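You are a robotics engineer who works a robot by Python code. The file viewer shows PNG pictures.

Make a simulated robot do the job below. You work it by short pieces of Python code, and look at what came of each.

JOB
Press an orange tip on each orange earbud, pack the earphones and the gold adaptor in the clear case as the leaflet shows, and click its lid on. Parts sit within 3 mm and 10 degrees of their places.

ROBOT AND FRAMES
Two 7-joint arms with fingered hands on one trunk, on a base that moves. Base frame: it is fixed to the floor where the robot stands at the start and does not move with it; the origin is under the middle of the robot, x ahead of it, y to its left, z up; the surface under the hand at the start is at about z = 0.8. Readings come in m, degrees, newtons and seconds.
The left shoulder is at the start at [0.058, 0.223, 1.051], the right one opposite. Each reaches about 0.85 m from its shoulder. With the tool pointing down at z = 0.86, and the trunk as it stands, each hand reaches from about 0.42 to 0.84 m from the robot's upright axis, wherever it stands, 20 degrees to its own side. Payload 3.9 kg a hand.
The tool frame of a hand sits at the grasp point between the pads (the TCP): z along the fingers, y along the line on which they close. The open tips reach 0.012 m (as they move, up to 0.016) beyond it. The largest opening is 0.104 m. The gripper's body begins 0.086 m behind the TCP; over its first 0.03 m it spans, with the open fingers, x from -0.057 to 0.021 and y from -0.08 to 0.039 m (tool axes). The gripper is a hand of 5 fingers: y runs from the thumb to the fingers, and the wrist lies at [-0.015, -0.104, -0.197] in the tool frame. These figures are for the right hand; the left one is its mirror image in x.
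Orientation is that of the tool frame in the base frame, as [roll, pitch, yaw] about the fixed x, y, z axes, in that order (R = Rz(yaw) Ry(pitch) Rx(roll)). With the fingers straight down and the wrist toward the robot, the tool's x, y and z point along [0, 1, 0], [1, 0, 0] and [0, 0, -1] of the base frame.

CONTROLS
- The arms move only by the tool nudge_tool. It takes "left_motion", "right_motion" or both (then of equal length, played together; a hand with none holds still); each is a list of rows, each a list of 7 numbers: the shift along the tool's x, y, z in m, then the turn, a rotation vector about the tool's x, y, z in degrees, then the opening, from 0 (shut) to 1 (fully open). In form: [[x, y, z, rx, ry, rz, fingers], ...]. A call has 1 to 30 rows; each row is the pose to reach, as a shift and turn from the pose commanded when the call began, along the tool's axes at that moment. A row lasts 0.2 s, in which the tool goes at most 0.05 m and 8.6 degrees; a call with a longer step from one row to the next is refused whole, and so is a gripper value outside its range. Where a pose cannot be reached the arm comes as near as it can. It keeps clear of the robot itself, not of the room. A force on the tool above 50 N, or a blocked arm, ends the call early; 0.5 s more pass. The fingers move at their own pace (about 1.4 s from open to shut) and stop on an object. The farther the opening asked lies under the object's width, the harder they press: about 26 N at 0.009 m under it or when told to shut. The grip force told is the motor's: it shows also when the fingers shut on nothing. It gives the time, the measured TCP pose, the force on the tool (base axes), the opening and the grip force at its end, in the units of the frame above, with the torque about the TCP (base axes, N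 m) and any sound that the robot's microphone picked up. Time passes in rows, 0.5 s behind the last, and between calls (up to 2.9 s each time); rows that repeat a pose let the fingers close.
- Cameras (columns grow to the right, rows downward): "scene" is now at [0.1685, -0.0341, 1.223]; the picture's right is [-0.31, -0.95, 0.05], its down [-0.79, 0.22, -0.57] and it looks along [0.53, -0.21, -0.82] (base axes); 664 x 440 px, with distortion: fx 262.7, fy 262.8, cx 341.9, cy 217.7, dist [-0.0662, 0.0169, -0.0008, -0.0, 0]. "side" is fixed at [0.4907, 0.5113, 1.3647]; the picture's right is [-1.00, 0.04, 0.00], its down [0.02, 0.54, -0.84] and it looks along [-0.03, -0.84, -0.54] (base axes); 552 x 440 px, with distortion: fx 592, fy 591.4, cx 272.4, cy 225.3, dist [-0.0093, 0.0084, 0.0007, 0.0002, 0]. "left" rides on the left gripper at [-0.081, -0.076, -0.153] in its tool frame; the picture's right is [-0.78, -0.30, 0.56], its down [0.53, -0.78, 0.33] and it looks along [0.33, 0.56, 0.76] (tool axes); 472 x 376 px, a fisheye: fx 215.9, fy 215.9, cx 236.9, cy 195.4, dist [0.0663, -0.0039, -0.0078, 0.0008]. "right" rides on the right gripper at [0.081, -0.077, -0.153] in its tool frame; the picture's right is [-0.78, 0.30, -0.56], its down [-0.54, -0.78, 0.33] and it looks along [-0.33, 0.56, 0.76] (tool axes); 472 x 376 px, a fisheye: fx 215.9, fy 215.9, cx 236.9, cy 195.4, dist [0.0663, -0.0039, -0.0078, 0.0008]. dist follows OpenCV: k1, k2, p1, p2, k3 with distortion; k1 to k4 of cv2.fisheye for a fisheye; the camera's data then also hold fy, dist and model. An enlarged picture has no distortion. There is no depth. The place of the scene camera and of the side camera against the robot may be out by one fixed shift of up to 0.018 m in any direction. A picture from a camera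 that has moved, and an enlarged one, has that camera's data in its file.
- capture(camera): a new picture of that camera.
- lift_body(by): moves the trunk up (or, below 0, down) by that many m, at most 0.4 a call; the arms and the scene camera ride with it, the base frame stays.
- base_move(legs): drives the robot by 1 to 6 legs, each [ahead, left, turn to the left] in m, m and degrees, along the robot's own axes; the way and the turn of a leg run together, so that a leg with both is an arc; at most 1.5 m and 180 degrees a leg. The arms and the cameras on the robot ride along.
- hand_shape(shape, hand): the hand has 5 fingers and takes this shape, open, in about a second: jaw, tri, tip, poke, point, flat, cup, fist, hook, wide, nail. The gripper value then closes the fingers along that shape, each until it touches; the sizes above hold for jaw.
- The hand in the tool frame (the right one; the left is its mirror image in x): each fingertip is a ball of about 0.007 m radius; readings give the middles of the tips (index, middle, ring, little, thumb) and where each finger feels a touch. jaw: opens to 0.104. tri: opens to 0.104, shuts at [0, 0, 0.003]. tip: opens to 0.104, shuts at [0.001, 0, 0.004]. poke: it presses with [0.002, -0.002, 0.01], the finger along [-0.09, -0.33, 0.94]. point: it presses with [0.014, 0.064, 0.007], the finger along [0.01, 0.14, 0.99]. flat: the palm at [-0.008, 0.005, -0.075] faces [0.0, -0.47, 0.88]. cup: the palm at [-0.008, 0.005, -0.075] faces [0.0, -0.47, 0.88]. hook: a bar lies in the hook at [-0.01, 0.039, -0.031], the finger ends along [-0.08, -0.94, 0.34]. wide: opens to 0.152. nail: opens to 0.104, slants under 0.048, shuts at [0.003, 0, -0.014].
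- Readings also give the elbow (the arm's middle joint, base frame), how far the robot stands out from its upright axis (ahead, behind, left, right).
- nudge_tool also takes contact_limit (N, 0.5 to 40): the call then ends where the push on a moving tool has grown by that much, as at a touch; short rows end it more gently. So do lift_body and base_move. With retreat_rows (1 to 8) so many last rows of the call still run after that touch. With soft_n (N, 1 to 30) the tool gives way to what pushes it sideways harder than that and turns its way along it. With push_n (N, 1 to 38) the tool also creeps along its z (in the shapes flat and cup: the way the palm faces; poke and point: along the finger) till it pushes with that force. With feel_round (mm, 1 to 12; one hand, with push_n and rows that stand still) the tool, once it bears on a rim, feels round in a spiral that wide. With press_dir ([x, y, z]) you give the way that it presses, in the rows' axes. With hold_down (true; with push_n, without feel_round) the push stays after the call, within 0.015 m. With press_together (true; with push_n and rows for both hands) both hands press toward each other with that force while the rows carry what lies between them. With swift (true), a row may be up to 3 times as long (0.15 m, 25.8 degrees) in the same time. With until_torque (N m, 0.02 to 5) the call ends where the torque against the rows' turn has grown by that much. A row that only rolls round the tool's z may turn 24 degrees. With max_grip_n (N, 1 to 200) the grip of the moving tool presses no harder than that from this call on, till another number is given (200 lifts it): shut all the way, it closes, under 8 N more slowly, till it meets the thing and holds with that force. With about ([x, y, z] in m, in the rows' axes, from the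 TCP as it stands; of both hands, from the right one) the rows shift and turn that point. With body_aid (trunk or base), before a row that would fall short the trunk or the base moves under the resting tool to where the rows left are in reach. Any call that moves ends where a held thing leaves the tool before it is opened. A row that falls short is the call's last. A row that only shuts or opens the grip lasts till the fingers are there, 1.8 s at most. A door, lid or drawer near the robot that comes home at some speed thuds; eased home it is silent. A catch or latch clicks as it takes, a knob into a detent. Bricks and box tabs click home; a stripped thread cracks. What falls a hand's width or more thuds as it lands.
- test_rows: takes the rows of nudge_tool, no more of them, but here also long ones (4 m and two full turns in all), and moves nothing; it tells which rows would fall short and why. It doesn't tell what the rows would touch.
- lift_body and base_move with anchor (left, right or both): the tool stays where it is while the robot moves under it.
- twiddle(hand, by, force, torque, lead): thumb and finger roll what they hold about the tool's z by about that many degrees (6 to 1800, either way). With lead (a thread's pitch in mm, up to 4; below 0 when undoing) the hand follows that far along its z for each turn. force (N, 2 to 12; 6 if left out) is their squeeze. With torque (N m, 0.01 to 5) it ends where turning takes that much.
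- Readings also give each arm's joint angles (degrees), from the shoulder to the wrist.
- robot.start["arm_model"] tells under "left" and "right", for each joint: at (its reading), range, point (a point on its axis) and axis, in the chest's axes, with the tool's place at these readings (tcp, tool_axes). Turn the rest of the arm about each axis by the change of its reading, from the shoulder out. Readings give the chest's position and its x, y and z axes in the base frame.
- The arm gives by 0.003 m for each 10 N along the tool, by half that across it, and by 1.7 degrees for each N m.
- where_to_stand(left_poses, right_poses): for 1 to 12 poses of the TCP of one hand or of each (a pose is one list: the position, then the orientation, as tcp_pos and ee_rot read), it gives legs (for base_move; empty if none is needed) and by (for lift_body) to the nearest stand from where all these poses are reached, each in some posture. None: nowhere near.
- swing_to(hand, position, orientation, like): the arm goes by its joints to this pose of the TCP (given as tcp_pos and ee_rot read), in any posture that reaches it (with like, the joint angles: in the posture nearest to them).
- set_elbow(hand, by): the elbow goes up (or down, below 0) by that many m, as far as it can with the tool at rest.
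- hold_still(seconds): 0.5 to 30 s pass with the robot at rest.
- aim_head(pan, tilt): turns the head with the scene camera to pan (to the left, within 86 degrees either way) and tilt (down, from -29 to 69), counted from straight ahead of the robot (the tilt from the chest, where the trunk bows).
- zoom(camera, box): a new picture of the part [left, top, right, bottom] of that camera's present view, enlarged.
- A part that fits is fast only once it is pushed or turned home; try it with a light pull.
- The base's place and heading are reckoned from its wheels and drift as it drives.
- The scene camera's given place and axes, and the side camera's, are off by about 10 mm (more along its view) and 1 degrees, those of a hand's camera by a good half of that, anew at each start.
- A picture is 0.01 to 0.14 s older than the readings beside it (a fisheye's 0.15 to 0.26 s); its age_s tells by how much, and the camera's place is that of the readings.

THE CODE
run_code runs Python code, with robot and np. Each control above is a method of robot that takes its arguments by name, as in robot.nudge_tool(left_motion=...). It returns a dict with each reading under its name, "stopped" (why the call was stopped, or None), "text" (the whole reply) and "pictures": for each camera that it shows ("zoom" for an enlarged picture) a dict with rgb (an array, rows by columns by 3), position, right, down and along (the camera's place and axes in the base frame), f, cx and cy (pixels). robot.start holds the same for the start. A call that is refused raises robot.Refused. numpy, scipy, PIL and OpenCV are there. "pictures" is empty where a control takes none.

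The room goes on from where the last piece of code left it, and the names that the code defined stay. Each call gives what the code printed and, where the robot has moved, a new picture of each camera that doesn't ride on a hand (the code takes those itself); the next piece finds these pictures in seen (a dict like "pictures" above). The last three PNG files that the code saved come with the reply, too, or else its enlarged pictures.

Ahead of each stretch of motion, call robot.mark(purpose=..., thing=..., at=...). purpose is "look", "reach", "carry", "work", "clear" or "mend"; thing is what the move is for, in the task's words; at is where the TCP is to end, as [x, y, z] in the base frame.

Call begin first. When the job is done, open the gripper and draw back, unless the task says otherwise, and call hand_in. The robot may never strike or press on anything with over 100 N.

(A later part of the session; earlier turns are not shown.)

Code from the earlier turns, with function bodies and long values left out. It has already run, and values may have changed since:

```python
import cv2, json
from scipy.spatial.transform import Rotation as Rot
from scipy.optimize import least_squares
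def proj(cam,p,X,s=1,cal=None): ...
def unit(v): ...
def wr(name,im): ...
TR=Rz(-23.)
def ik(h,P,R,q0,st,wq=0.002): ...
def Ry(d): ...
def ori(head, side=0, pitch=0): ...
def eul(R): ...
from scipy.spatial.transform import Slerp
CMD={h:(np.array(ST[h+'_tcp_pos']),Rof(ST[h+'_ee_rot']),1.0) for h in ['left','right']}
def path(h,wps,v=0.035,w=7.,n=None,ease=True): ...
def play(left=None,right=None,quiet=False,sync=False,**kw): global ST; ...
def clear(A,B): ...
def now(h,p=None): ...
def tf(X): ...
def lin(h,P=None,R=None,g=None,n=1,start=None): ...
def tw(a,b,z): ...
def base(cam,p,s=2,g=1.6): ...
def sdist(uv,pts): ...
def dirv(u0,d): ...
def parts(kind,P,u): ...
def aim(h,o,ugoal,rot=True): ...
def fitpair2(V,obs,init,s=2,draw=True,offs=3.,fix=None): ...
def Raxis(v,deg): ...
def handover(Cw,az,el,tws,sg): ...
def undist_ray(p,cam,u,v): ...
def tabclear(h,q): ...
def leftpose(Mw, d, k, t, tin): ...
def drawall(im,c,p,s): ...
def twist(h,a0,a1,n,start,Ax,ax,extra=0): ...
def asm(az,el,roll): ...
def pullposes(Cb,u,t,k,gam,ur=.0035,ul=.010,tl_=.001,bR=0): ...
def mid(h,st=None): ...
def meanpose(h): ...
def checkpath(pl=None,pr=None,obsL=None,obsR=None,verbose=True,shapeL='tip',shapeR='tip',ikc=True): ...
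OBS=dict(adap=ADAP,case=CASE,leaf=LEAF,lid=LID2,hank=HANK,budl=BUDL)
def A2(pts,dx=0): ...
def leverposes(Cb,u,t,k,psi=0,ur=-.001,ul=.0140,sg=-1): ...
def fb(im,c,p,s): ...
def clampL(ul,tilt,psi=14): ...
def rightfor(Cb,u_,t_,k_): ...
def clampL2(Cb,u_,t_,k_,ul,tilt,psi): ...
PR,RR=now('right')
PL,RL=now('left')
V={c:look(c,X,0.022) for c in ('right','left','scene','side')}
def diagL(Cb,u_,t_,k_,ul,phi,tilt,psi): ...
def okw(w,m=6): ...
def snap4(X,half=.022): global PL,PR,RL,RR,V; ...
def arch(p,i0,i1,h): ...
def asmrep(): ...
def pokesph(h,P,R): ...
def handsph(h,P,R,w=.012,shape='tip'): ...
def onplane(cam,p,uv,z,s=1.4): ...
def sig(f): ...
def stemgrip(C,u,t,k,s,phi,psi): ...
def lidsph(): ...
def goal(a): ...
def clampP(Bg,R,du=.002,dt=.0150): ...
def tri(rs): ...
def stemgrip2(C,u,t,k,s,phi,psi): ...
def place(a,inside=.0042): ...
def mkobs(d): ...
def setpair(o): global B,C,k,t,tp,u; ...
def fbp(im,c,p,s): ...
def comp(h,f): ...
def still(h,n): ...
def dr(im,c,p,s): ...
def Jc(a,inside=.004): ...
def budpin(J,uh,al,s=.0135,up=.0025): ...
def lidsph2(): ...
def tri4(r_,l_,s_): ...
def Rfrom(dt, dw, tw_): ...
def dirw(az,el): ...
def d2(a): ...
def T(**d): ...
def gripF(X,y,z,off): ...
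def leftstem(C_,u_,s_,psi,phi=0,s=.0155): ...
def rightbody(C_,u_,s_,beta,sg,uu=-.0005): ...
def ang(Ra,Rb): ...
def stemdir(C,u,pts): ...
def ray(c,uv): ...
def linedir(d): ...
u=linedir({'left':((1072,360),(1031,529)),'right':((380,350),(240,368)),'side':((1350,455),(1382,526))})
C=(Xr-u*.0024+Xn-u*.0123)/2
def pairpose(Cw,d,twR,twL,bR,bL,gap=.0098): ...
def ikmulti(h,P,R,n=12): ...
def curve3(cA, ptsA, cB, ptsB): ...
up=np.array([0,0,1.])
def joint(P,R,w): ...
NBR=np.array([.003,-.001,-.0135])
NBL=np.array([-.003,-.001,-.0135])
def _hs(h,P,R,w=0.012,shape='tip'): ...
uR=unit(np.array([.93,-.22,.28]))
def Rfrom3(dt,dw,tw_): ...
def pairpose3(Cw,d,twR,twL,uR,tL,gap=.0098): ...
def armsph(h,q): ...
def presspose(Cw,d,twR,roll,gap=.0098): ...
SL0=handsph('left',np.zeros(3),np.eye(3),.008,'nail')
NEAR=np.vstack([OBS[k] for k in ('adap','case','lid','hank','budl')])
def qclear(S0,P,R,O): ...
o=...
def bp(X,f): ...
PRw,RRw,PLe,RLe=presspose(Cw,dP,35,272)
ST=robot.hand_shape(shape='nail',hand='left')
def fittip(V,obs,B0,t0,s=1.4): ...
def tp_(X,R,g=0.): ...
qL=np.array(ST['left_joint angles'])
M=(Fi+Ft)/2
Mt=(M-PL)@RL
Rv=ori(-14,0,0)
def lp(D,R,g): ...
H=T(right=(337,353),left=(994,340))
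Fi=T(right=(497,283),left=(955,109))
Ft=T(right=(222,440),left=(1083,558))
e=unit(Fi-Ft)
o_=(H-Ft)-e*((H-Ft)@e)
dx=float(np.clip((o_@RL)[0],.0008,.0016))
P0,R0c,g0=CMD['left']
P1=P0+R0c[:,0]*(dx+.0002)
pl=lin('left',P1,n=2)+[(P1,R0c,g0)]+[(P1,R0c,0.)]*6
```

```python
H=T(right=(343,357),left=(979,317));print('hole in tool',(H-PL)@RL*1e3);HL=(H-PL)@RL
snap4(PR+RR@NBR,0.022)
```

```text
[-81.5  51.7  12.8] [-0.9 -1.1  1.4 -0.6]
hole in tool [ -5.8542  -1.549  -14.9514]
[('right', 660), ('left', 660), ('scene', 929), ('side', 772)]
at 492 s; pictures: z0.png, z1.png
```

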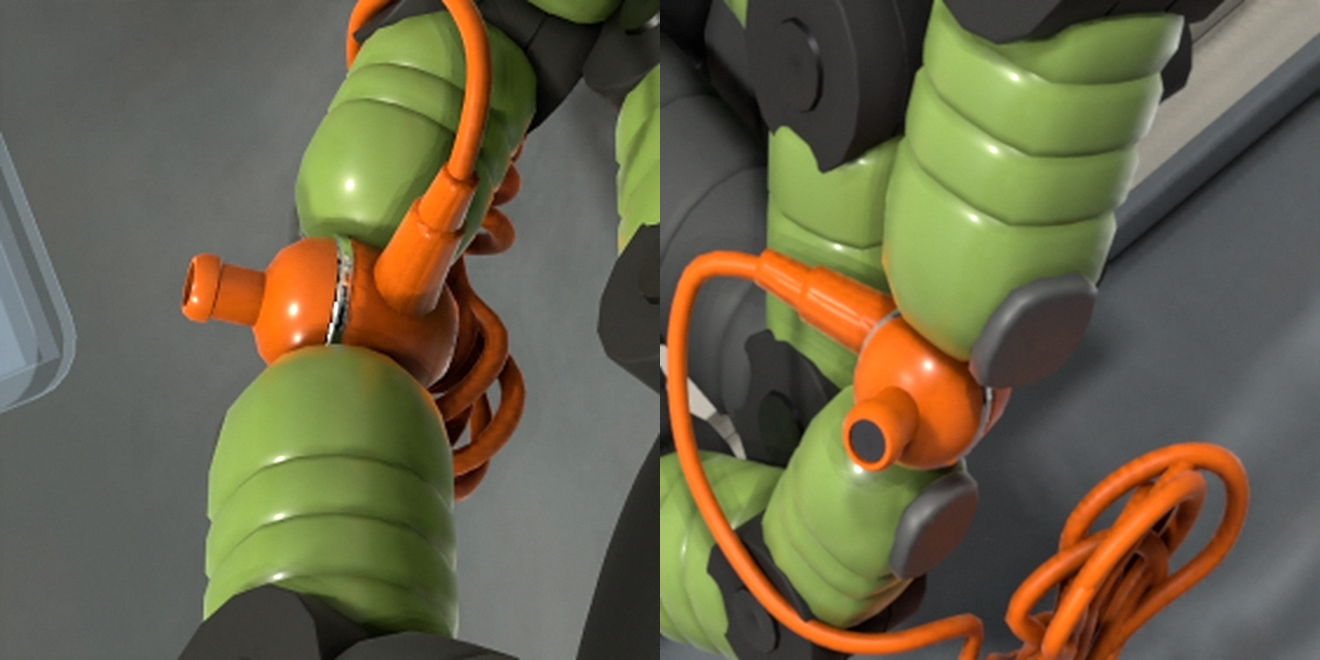

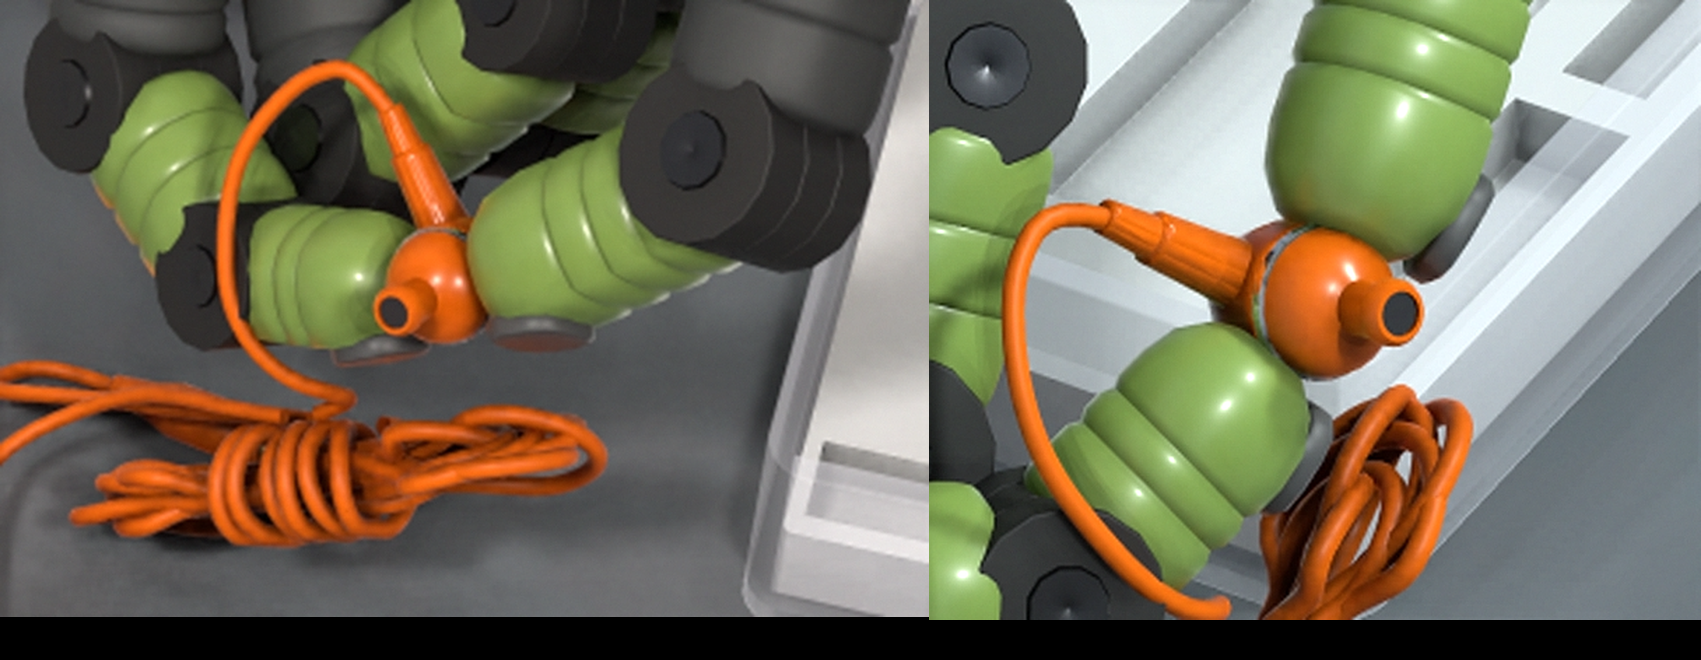

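```python
Nz=T(right=(190,288),left=(867,439),scene=(392,311),side=(1402,313))
St=T(right=(459,177),left=(766,264),scene=(391,108),side=(1109,215))
obs=mkobs({('bud','right'):{'end':[(190,288)],'ring':[(347,245),(345,275),(341,305),(333,338)],'body':[(254,335),(268,265),(300,240),(335,237),(456,318),(455,350),(443,378)]},
('bud','left'):{'end':[(867,439)],'body':[(855,370),(872,335),(930,468),(970,455),(1000,420)]},
('bud','scene'):{'end':[(392,311)],'body':[(388,270),(400,243),(450,342),(478,328)]},
('bud','side'):{'end':[(1402,313)],'ring':[(1300,233),(1277,255),(1263,285),(1262,320)],'body':[(1330,229),(1365,243),(1320,379),(1355,370),(1212,300),(1255,228)]}})
o=fitpair2(V,obs,{'bud':(PR+RR@NBR,unit(Nz-(PR+RR@NBR)))},s=1.4)
C,u=o['bud'];print(tf(C),TR.T@u,'in tool',(C-PR)@RR*1e3,u@RR)
Fi=T(right=(380,178),scene=(345,277),side=(1212,418),left=(858,462))
Ft=T(right=(330,462),scene=(545,245),side=(1375,155),left=(990,255))
e=unit(Fi-Ft);o_=(C-Ft)-e*((C-Ft)@e);print('off line',np.round(o_@RR*1e3,1),'along u',o_@u*1e3,'angle',np.degrees(np.arccos(u@e)))
```

```text
[ 10.5 -15.4  55.8] [-1.2 -1.9  1.4 -2.2 -0.4  0.7 -0.2  1. ]
[ 31.8 -12.9  60.1] [-1.1 -1.7  1.3 -2.4 -0.7  1.  -0.4  1.2]
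Traceback (most recent call last):
  File "code359", line 7, in <module>
    o=fitpair2(V,obs,{'bud':(PR+RR@NBR,unit(Nz-(PR+RR@NBR)))},s=1.4)
  File "code93", line 29, in fitpair2
    sol=least_squares(res,np.zeros(5*len(kinds)+2*len(cams)+2),loss='soft_l1');o,off=unpack(sol.x)
  File "code93", line 28, in res
    return np.r_[e,off.ravel()/offs,x[-2:]/3,(x[5*kinds.index('bud'):5*kinds.index('bud')+3])/1.0]
           ~~~~~^^^^^^^^^^^^^^^^^^^^^^^^^^^^^^^^^^^^^^^^^^^^^^^^^^^^^^^^^^^^^^^^^^^^^^^^^^^^^^^^^^
ValueError: setting an array element with a sequence. The requested array has an inhomogeneous shape after 1 dimensions. The detected shape was (34,) + inhomogeneous part.
at 492 s; pictures: none, as the robot has not moved
```

```python
for k_ in obs:
    if 'end' in obs[k_]: obs[k_]['end']=obs[k_]['end'].ravel()
C_i=Nz-.0123*unit(np.cross(np.cross(St-Nz,RR@uR),St-Nz)*0+RR@np.array([.99,-.15,0]))
o=fitpair2(V,obs,{'bud':(C_i,unit(Nz-C_i))},s=1.4)
C,u=o['bud'];print(tf(C),TR.T@u,'in tool',(C-PR)@RR*1e3,u@RR)
Fi=T(right=(380,178),scene=(345,277),side=(1212,418),left=(858,462))
Ft=T(right=(330,462),scene=(545,245),side=(1375,155),left=(990,255))
e=unit(Fi-Ft);o_=(C-Ft)-e*((C-Ft)@e);print('off line',np.round(o_@RR*1e3,1),'along u',o_@u*1e3,'angle',np.degrees(np.arccos(u@e)))
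```

```text
rms 1.32 offsets [[2.4, 0.9], [-1.8, 2.6], [-0.1, -1.3], [-1.0, -0.3]] scale % [-2.1  0. ]
[ 19.1 -21.4  51.4] [-0.7931  0.4494  0.411 ] in tool [  4.1958  -1.2055 -14.4069] [ 0.916  -0.1712  0.3628]
[ 23.4 -11.1  46.7] [-1.3 -2.   0.4  0.2 -0.4  0.6  1.3 -1.3]
[ 17.9 -28.7  57.6] [-1.1 -2.4 -0.6  1.6 -0.3  1.9  1.3 -3.3]
off line [-0.5  0.1  1.9] along u 0.19913359054444404 angle 92.66643386449674
at 492 s; pictures: none, as the robot has not moved
```

```python
BL=np.array([-.0033,-.0012,-.0068])
def leftfor(C,u,RR_,ub,roll=272):
    yR=unit(RR_[:,1]-u*(RR_[:,1]@u));zL=-u;yL=Raxis(u,roll)@yR;R=np.c_[np.cross(yL,zL),yL,zL]
    return C+u*ub-R@BL,R
SRn=handsph('right',*now('right'),.0095,'nail');Cn=PR+RR@NBR
for roll in (255,265,272,280,290):
    P,R=leftfor(Cn,u,RR,.0073,roll);S=handsph('left',P,R,.0085,'nail');q,e,er,m=ik('left',P,R,np.array([50,10,-72,111,-35,-54,97.]),ST)
    print(roll,clear(S,SRn),round(qclear(SL0,P,R,NEAR)),round(m),q.round(),tabclear('left',q))
Ppre,Rpre=leftfor(Cn,u,RR,.0223,272)
P0,R0c,_=CMD['left'];sl=Slerp([0,1],Rot.from_matrix([R0c,Rpre]))
pl=path('left',[(P0+up*.018,R0c,0.),(Ppre+u*.028+up*.002,sl(.8).as_matrix(),0.),(Ppre,Rpre,0.)],v=.025,w=6.5,n=15)
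w_=checkpath(pl,None,OBS,OBS,shapeL='nail',shapeR='nail');print(max(ang(pl[i][1],pl[i+1][1]) for i in range(14)))
```

```text
255 (np.float64(4.7), 0, 15) -6 36 [ 47.  13. -71. 108. -48. -38.  99.] 4
265 (np.float64(5.8), 0, 15) -2 34 [ 45.  11. -71. 108. -46. -45. 102.] 10
272 (np.float64(5.9), 15, 15) 3 32 [ 44.   9. -70. 109. -45. -49. 104.] 15
280 (np.float64(5.1), 15, 15) 10 30 [ 43.   7. -70. 109. -43. -55. 107.] 22
290 (np.float64(4.1), 15, 15) 18 27 [ 42.   4. -69. 110. -41. -62. 110.] 31
15 rows {'l-adap': (25.7, 14), 'l-case': (61.1, 14), 'l-leaf': (150.0, 14), 'l-lid': (16.4, 14), 'l-hank': (45.3, 14), 'l-budl': (33.9, 14), 'l-low': (9.0, 14), 'l-ikerr': (-0.0, 14), 'l-margin': (16.0, 6), 'l-tab': (27.0, 14), 'hands': (16.9, 14)} {'left': [43, 10, -69, 112, -43, -50, 102], 'right': [74, 37, -48, 79, 100, -104, 24]}
5.058709902094894
at 492 s; pictures: none, as the robot has not moved
```

```python
Ppre,Rpre=leftfor(Cn,u,RR,.0213,285)
sl=Slerp([0,1],Rot.from_matrix([R0c,Rpre]))
pl=path('left',[(P0+up*.018,R0c,0.),(Ppre+u*.028+up*.002,sl(.8).as_matrix(),0.),(Ppre,Rpre,0.)],v=.025,w=6.5,n=15)
w_=checkpath(pl,None,OBS,OBS,shapeL='nail',shapeR='nail')
robot.mark(purpose='carry',thing='second orange tip, to the nozzle of the right earbud',at=Ppre.tolist())
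r=play(left=pl+[pl[-1]]*2)
snap4(Cn+u*.013,0.022)
```

```text
15 rows {'l-adap': (20.2, 14), 'l-case': (60.0, 14), 'l-leaf': (148.2, 14), 'l-lid': (17.2, 0), 'l-hank': (46.5, 14), 'l-budl': (31.6, 14), 'l-low': (20.7, 14), 'l-ikerr': (-0.0, 14), 'l-margin': (16.7, 6), 'l-tab': (37.0, 14), 'hands': (15.5, 14)} {'left': [42, 7, -69, 113, -41, -60, 107], 'right': [74, 37, -48, 79, 100, -104, 24]}
left [ 0.4757 -0.1592  0.8682] [125.7  44.8  64.1] dev mm [ 0.7  0.5 -0.2] deg 0.3 F [-0.6, 0.0, 0.2] w 0.0057 g 4.6
    q [ 70  11 -96 113 -32 -78 133] idx [-0.0036, 0.0087, -0.014] th [-0.0019, -0.0114, -0.0149]
  > left_mean force: [0.16, 0.37, 0.22]
  > left_touch: [[-0.0028, 0.0034, -0.0095], -, -, -, [-0.0026, -0.0069, -0.0099]]
  > right_mean force: [-0.09, -0.1, -0.02]
  > right_touch: [[0.0034, 0.0052, -0.0151], -, -, -, [0.0033, -0.0068, -0.014]]
  > left joints allow a turn about the tool's z of: [200.0, -100.0]
[('right', 660), ('left', 660), ('scene', 929), ('side', 772)]
at 495 s; pictures: scene, side, z0.png, z1.png
```

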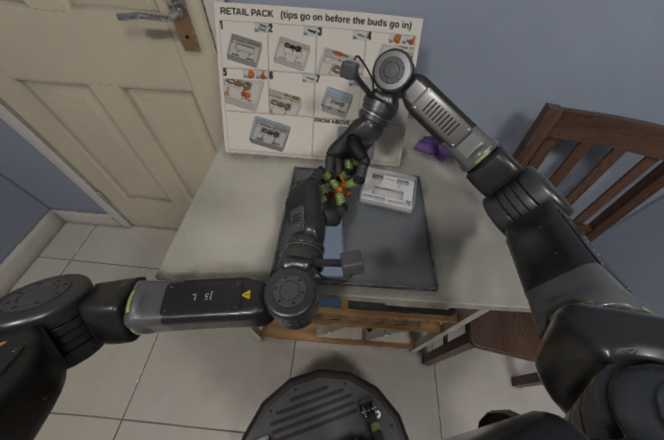

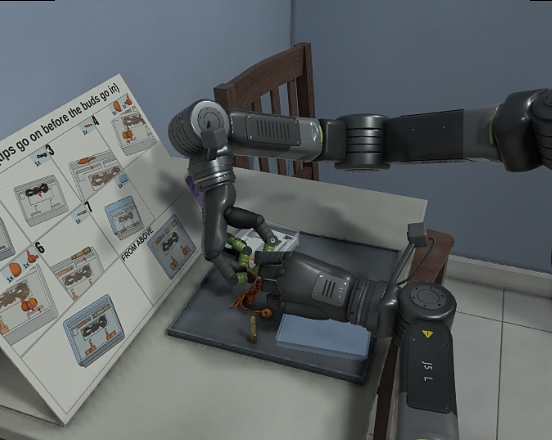

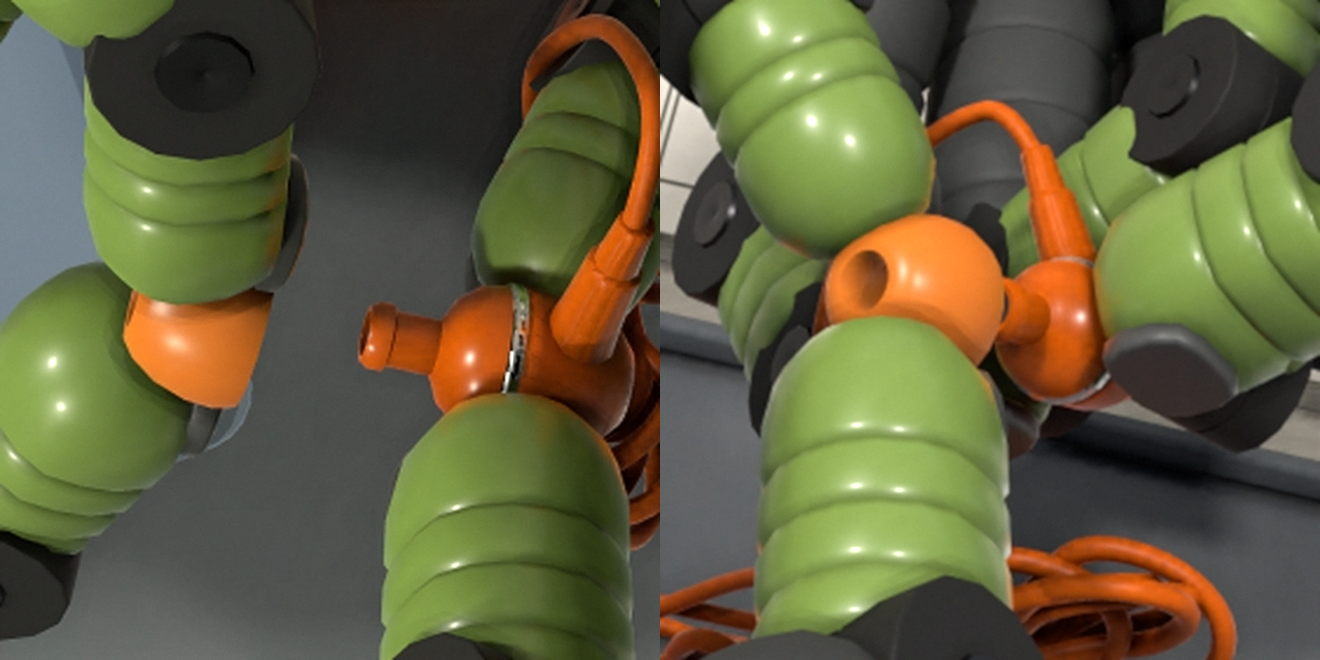

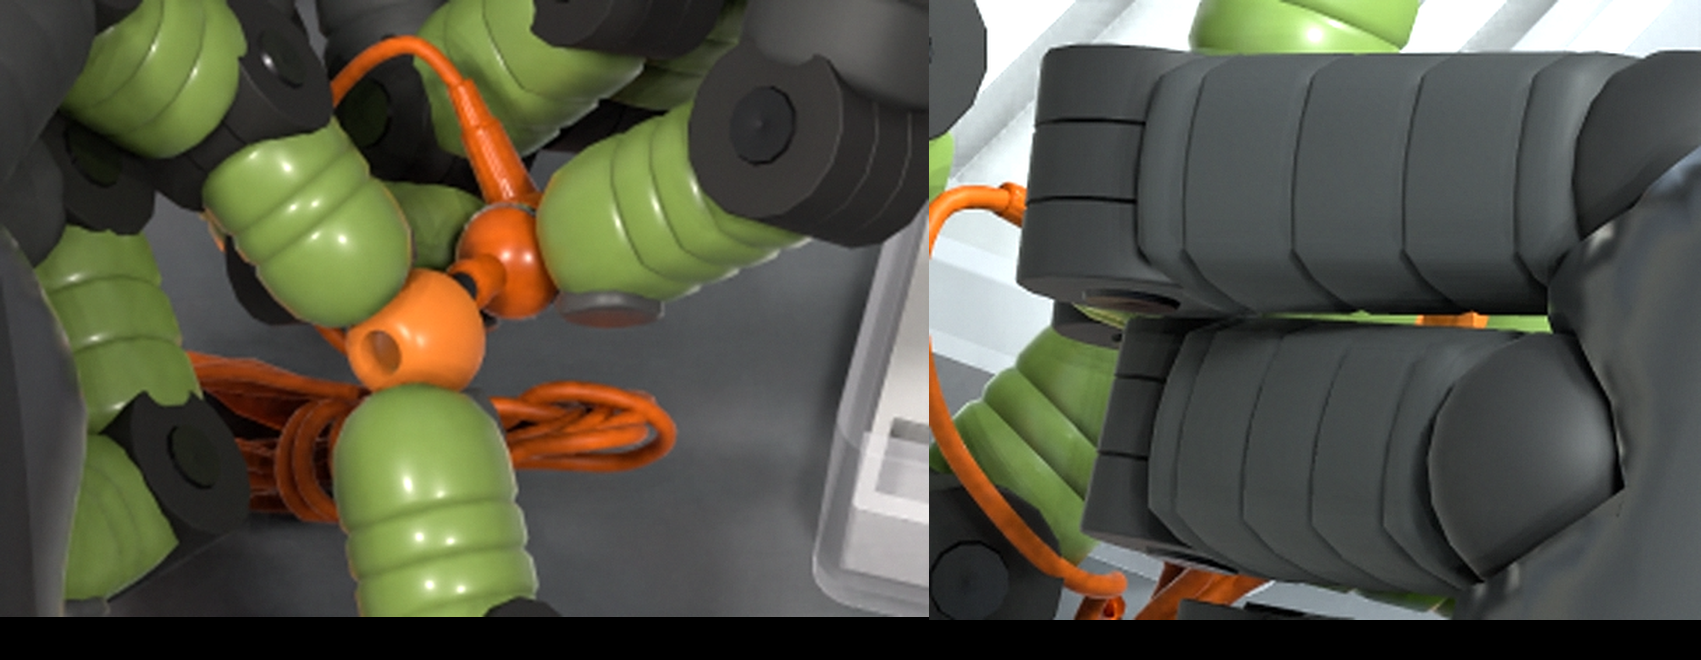

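```python
robot.mark(purpose='work',thing='second orange tip, pressed on the right earbud',at=(Ppre-u*.014).tolist())
r=play(right=still('right',3),max_grip_n=14)
snap4(Cn+u*.014,0.019)
```

```text
right [ 0.4726 -0.1703  0.8547] [-133.8  -34.5  102.8] dev mm [-0.8 -0.4  1.7] deg 0.1 F [0.8, 0.0, 0.0] w 0.006 g 13.5
    q [  74   37  -48   79  100 -104   24] idx [0.0055, 0.0085, -0.0145] th [0.0017, -0.0119, -0.0147]
  > left_mean force: [-0.15, -0.06, 0.4]
  > left_touch: [[-0.0034, 0.0036, -0.0095], -, -, -, [-0.0023, -0.0071, -0.0113]]
  > right_mean force: [-0.09, -0.12, -0.07]
  > right_touch: [[0.0037, 0.004, -0.0151], -, -, -, [0.0031, -0.0075, -0.0136]]
  > right joints allow a turn about the tool's z of: [110.0, -70.0]
[('right', 660), ('left', 660), ('scene', 929), ('side', 772)]
at 496 s; pictures: scene, side, z0.png, z1.png
```

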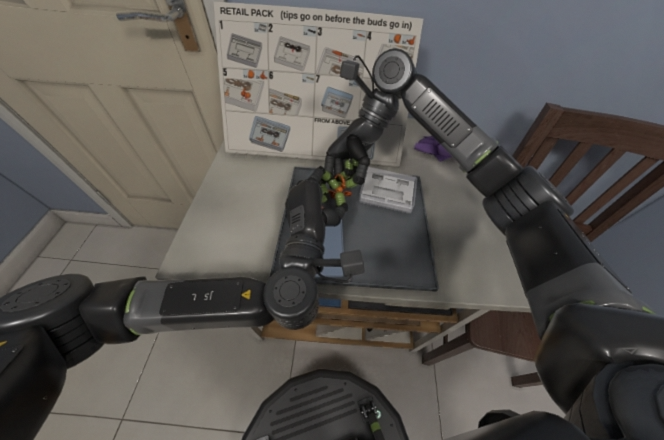

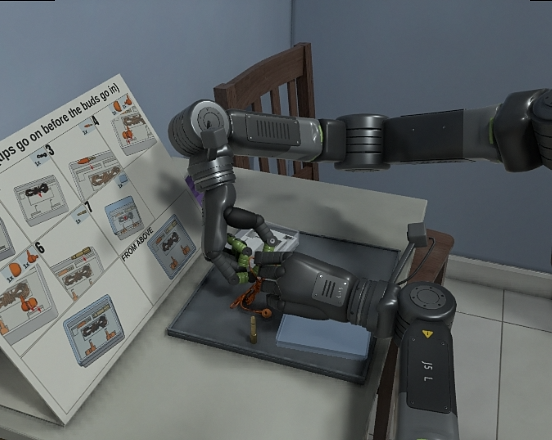

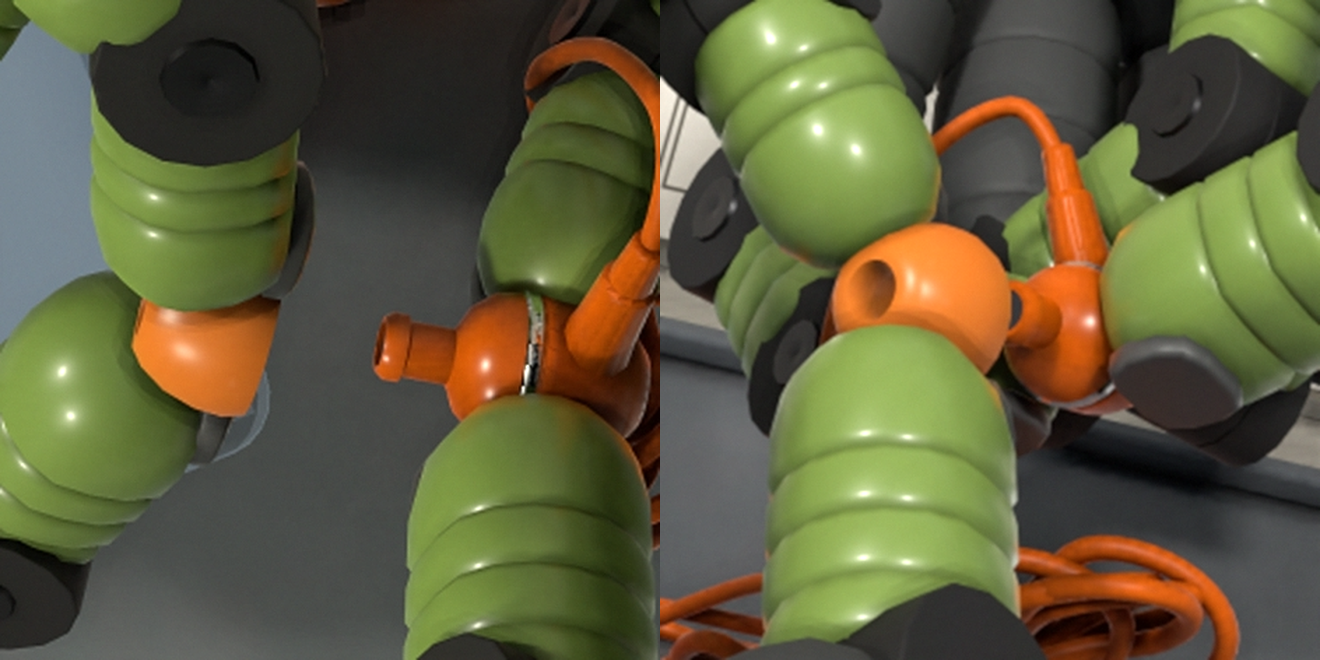

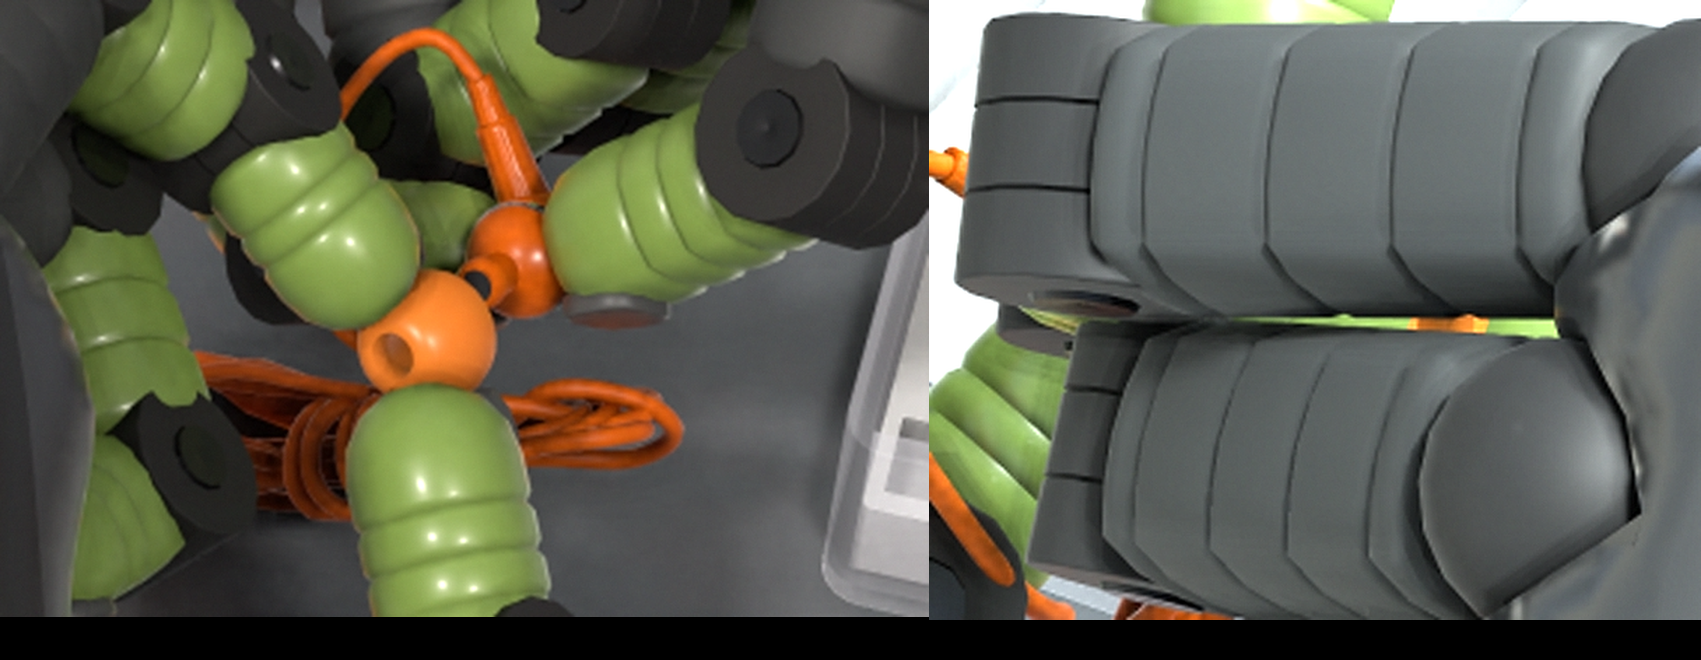

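```python
def show_pair(o,cams=('right','left','scene'),z=2.0,box=300):
    ims=[]
    for c in cams:
        s=1.4*z;im=base(c,V[c],s,1.5)
        for k_ in o:
            G=parts(k_,*o[k_])
            for f,col in (('sil',(0,255,255)),('basering',(0,255,0)),('body',(255,255,0)),('lip',(255,255,0)),('ring',(255,0,255))):
                if f in G:
                    uv=proj(c,V[c],G[f].reshape(-1,3),s)+OFF.get(c,0)*z
                    cv2.polylines(im,[cv2.convexHull(uv.astype(np.float32)).astype(np.int32)],True,col,1,cv2.LINE_AA)
            for f in ('hole','end'):
                if f in G: cv2.circle(im,tuple(int(v) for v in proj(c,V[c],G[f].reshape(-1,3),s)[0]+OFF.get(c,0)*z),3,(0,255,255),-1)
        cx,cy=proj(c,V[c],(o['tip'][0]+o['bud'][0])/2+o['bud'][1]*.002,s)[0].astype(int);w=box*(2 if c=='right' else 1)
        pad=np.pad(im,((700,700),(700,700),(0,0)));ims.append(pad[700+cy-box:700+cy+box,700+cx-int(w*.9):700+cx+int(w*.9)])
    wr('z0.png',ims[0]);wr('z1.png',np.hstack(ims[1:]))
OFF={}
def fitp(d,init,cams=('right','left','scene')):
    global OFF
    obs=mkobs(d)
    for k_ in obs:
        for f in ('end','hole'):
            if f in obs[k_]: obs[k_][f]=obs[k_][f].ravel()
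    kinds=list(init);s=1.4
    def unpack(x): return {k:(init[k][0]+x[5*i:5*i+3]*1e-3,dirv(init[k][1],x[5*i+3:5*i+5]*.02)) for i,k in enumerate(kinds)},x[10:-2].reshape(-1,2)
    sc={c:V[c]['f']*s/np.linalg.norm(init['bud'][0]-V[c]['position'])*1e-3 for c in cams}
    def res(x):
        o,off=unpack(x);e=[]
        for ki,k in enumerate(kinds):
            G=parts(k,*o[k])
            for ci,c in enumerate(cams):
                for f,pts in obs.get((k,c),{}).items():
                    Q=o[k][0]+(G[f].reshape(-1,3)-o[k][0])*(1+x[-2+ki]*.01);uv=proj(c,V[c],Q,s)+off[ci]*sc[c]
                    e+=list((uv[0]-pts)/sc[c]/.12) if f in('hole','end') else list(sdist(uv,pts)/sc[c]/.15)
        return np.r_[e,off.ravel()/3,x[-2:]/2,x[5*kinds.index('bud'):5*kinds.index('bud')+3]/1.]
    sol=least_squares(res,np.zeros(12+2*len(cams)),loss='soft_l1');o,off=unpack(sol.x)
    OFF={c:off[i]*sc[c] for i,c in enumerate(cams)}
    print('rms',np.sqrt((sol.fun**2).mean()).round(2),'off',off.round(1).tolist(),'scale',sol.x[-2:].round(1))
    B,t=o['tip'];C,u=o['bud'];F=np.c_[u,RL[:,0],RL[:,1]]
    lat=(B-C)-u*((B-C)@u);print('base at u=%.2f'%((B-C)@u*1e3),'lateral (xL,yL)',np.round(lat@RL[:,:2]*1e3,2),'tilt t-u (xL,yL) deg',np.round(np.degrees((t-u)@RL[:,:2]),1))
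    print('tip in L',np.round((B-PL)@RL*1e3,1),np.round(t@RL,3),'bud in R',np.round((C-PR)@RR*1e3,1),np.round(u@RR,3))
    return o
o=fitp({('tip','right'):{'sil':[(133,343),(140,305),(142,366),(165,392),(200,410),(232,416),(247,410),(262,365),(273,325)]},
('tip','left'):{'hole':[(872,288)],'sil':[(832,305),(840,270),(865,243),(900,227),(935,223),(975,234),(1000,262),(1011,305),(1003,345),(985,373)]},
('tip','scene'):{'hole':[(395,351)],'sil':[(358,350),(365,323),(435,268),(465,280),(487,308),(496,345),(487,375),(370,378)]},
('bud','right'):{'end':[(382,346)],'lip':[(385,314),(405,316),(374,370),(395,382)],'ring':[(533,300),(537,330),(535,360),(528,388)],'body':[(446,385),(452,405),(460,325),(485,300),(515,293)]},
('bud','left'):{'body':[(1060,264),(1032,277),(1010,370),(1035,396),(1070,404)],'lip':[(1020,281),(1038,300)],'end':[(1009,310)]},
('bud','scene'):{'end':[(477,284)],'body':[(469,245),(480,218),(505,204),(510,316),(535,316),(555,303)]}},
{'tip':(PL+RL@BL,-RL[:,2]),'bud':(C,u)})
show_pair(o)
```

```text
rms 1.15 off [[1.7, 1.3], [0.5, -0.1], [0.3, -1.0]] scale [-0.7 -2.2]
base at u=20.39 lateral (xL,yL) [ 0.6  -2.04] tilt t-u (xL,yL) deg [-0.  1.]
tip in L [-4.4 -2.2 -7.4] [-0.026  0.009 -1.   ] bud in R [  4.2  -0.8 -14.9] [ 0.912 -0.199  0.359]
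at 496 s; pictures: z0.png, z1.png
```

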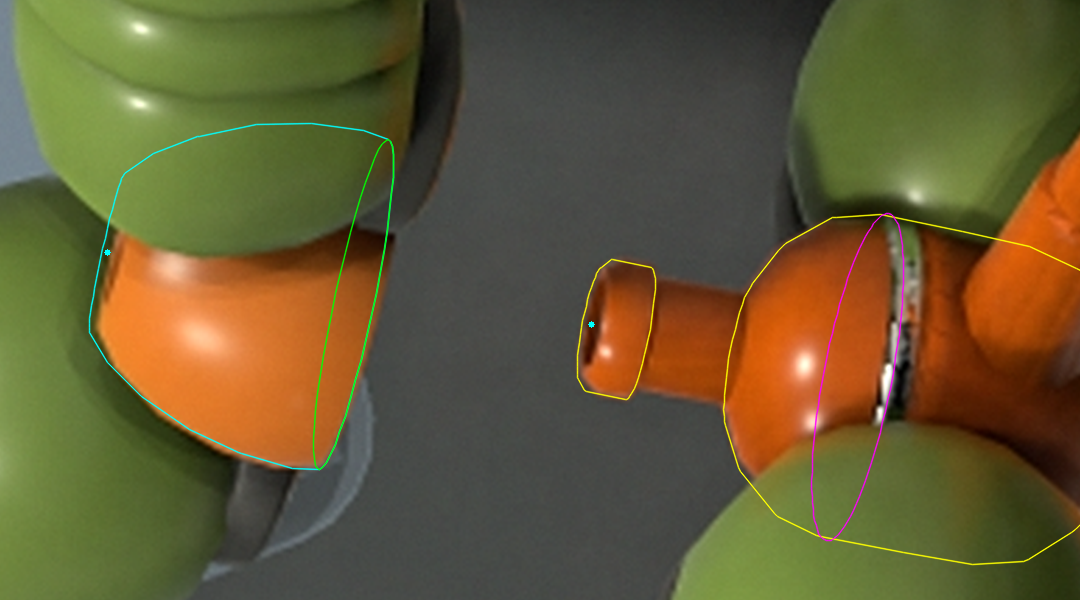

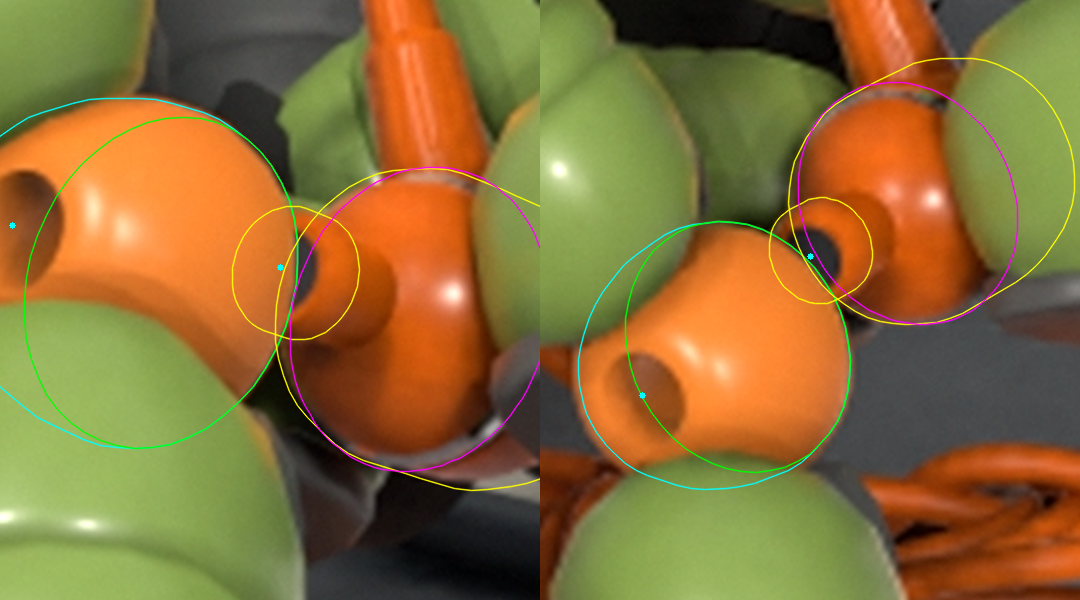

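```python
P,R=aim('left',o,.0143,rot=False)
pl=lin('left',P,R,n=4)
r=play(left=pl+[pl[-1]]*2)
snap4(Cn+u*.012,0.017)
```

```text
left [ 0.4808 -0.1644  0.8663] [125.7  44.8  64.1] dev mm [ 0.9 -0.5 -1.1] deg 0.3 F [-0.1, 0.6, 0.0] w 0.0056 g 5.4
    q [ 71  10 -96 112 -32 -78 134] idx [-0.0036, 0.0087, -0.014] th [-0.003, -0.0119, -0.0146]
  > left_mean force: [-0.39, 0.01, -0.01]
  > left_touch: [[-0.0037, 0.0041, -0.0099], -, -, -, [-0.0032, -0.0067, -0.0108]]
  > right_mean force: [0.16, -0.63, -0.38]
  > right_touch: [[0.0034, 0.004, -0.0148], -, -, -, [0.0038, -0.0074, -0.0144]]
  > left joints allow a turn about the tool's z of: [200.0, -100.0]
[('right', 660), ('left', 660), ('scene', 929), ('side', 772)]
at 497 s; pictures: scene, side, z0.png, z1.png
```

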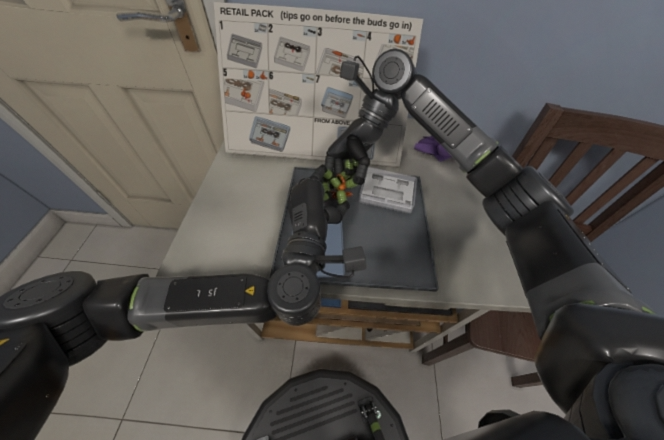

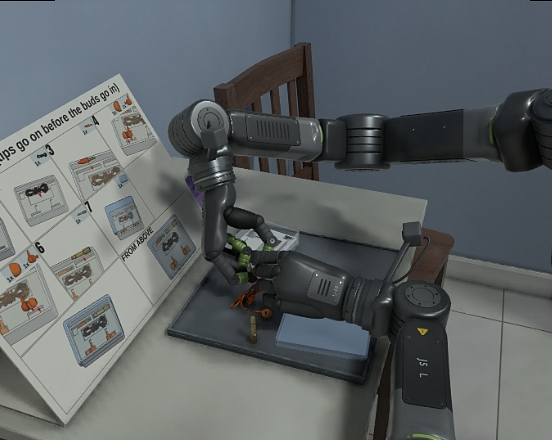

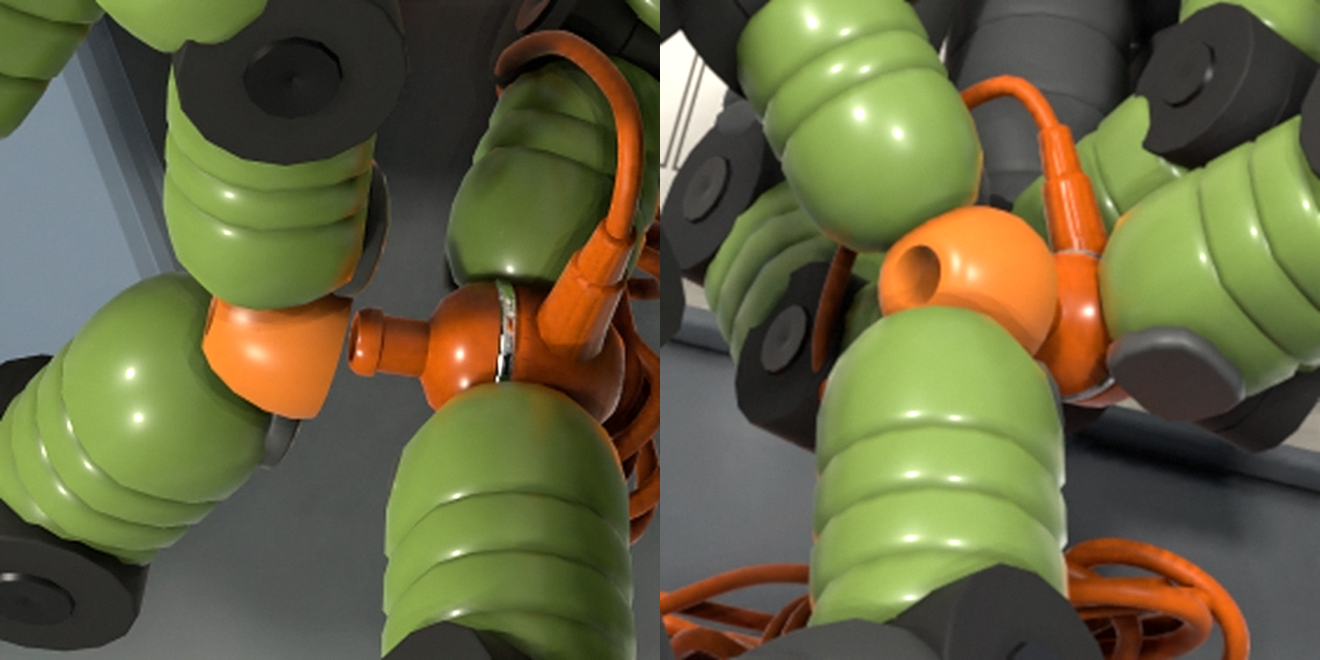

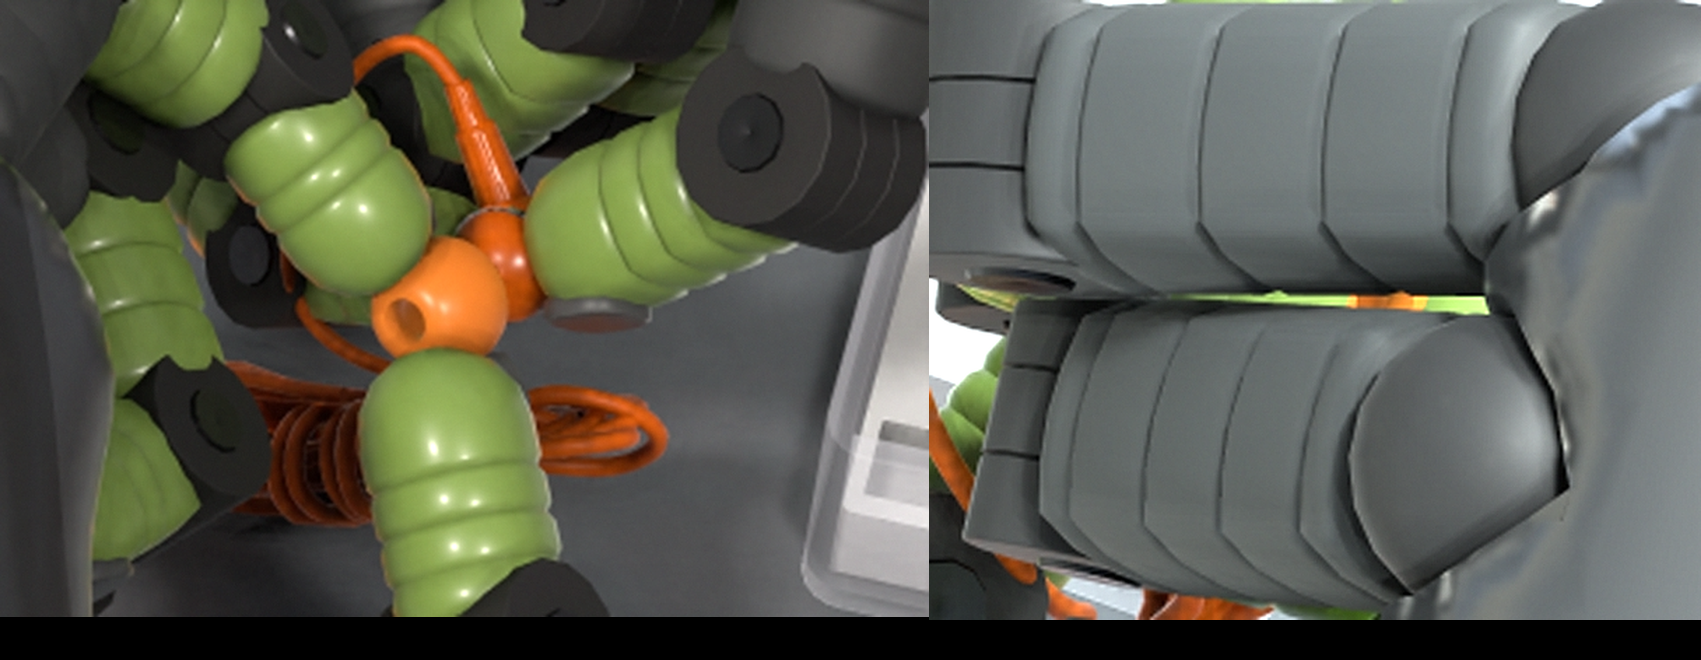

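```python
o1=o;OFFmm={'right':np.array([1.7,1.3]),'left':np.array([.5,-.1]),'scene':np.array([.3,-1.])}
def fitq(d,init,cams=('right','left','scene'),wb=1.,wt=3.,woff=.3):
    global OFF
    obs=mkobs(d)
    for k_ in obs:
        for f in ('end','hole'):
            if f in obs[k_]: obs[k_][f]=obs[k_][f].ravel()
    kinds=['tip','bud'];s=1.4;scl={'tip':.993,'bud':.98}
    def unpack(x): return {k:(init[k][0]+x[5*i:5*i+3]*1e-3,dirv(init[k][1],x[5*i+3:5*i+5]*.02)) for i,k in enumerate(kinds)},x[10:].reshape(-1,2)+np.array([OFFmm[c] for c in cams])
    sc={c:V[c]['f']*s/np.linalg.norm(init['bud'][0]-V[c]['position'])*1e-3 for c in cams}
    def res(x):
        o,off=unpack(x);e=[]
        for k in kinds:
            G=parts(k,*o[k])
            for ci,c in enumerate(cams):
                for f,pts in obs.get((k,c),{}).items():
                    Q=o[k][0]+(G[f].reshape(-1,3)-o[k][0])*scl[k];uv=proj(c,V[c],Q,s)+off[ci]*sc[c]
                    e+=list((uv[0]-pts)/sc[c]/.12) if f in('hole','end') else list(sdist(uv,pts)/sc[c]/.15)
        return np.r_[e,x[10:]/np.repeat([2. if c=='left' else woff for c in cams],2),x[5:8]/(.3*wb),x[8:10]/wb,x[3:5]/wt]
    sol=least_squares(res,np.zeros(10+2*len(cams)),loss='soft_l1');o,off=unpack(sol.x)
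    OFF={c:off[i]*sc[c] for i,c in enumerate(cams)}
    print('rms',np.sqrt((sol.fun**2).mean()).round(2),'off',off.round(1).tolist())
    B,t=o['tip'];C,u=o['bud']
    lat=(B-C)-u*((B-C)@u);print('base at u=%.2f'%((B-C)@u*1e3),'lateral (xL,yL)',np.round(lat@RL[:,:2]*1e3,2),'tilt t-u (xL,yL) deg',np.round(np.degrees((t-u)@RL[:,:2]),1))
    print('tip in L',np.round((B-PL)@RL*1e3,1),np.round(t@RL,3),'bud in R',np.round((C-PR)@RR*1e3,1),np.round(u@RR,3))
    return o
o=fitq({('tip','right'):{'sil':[(203,342),(209,305),(212,368),(235,394),(270,412),(302,419),(318,413),(334,370),(346,325)]},
('tip','left'):{'hole':[(917,276)],'sil':[(878,295),(886,260),(910,231),(945,212),(982,206),(1020,218),(1046,246),(1058,290),(1051,330),(1035,355)]},
('tip','scene'):{'hole':[(407,321)],'sil':[(371,320),(377,295),(445,237),(476,248),(499,276),(508,312),(500,342),(383,347)]},
('bud','right'):{'end':[(357,342)],'lip':[(362,309),(382,311),(349,366),(370,377)],'body':[(420,380),(428,402),(435,318),(460,292),(490,280)]},
('bud','left'):{'body':[(1075,251),(1075,402),(1100,398)]},
('bud','scene'):{'body':[(460,228),(478,210),(500,206),(515,320),(535,312)]}},
{'tip':(o1['bud'][0]+o1['bud'][1]*.014,o1['tip'][1]),'bud':o1['bud']})
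show_pair(o)
```

```text
rms 1.34 off [[1.7, 1.4], [0.7, -0.4], [0.4, -1.0]]
base at u=13.69 lateral (xL,yL) [ 0.31 -0.51] tilt t-u (xL,yL) deg [1.9 0.7]
tip in L [-5.5 -3.7 -9.2] [-0.007 -0.009 -1.   ] bud in R [  4.1  -0.9 -15. ] [ 0.905 -0.215  0.366]
at 497 s; pictures: z0.png, z1.png
```

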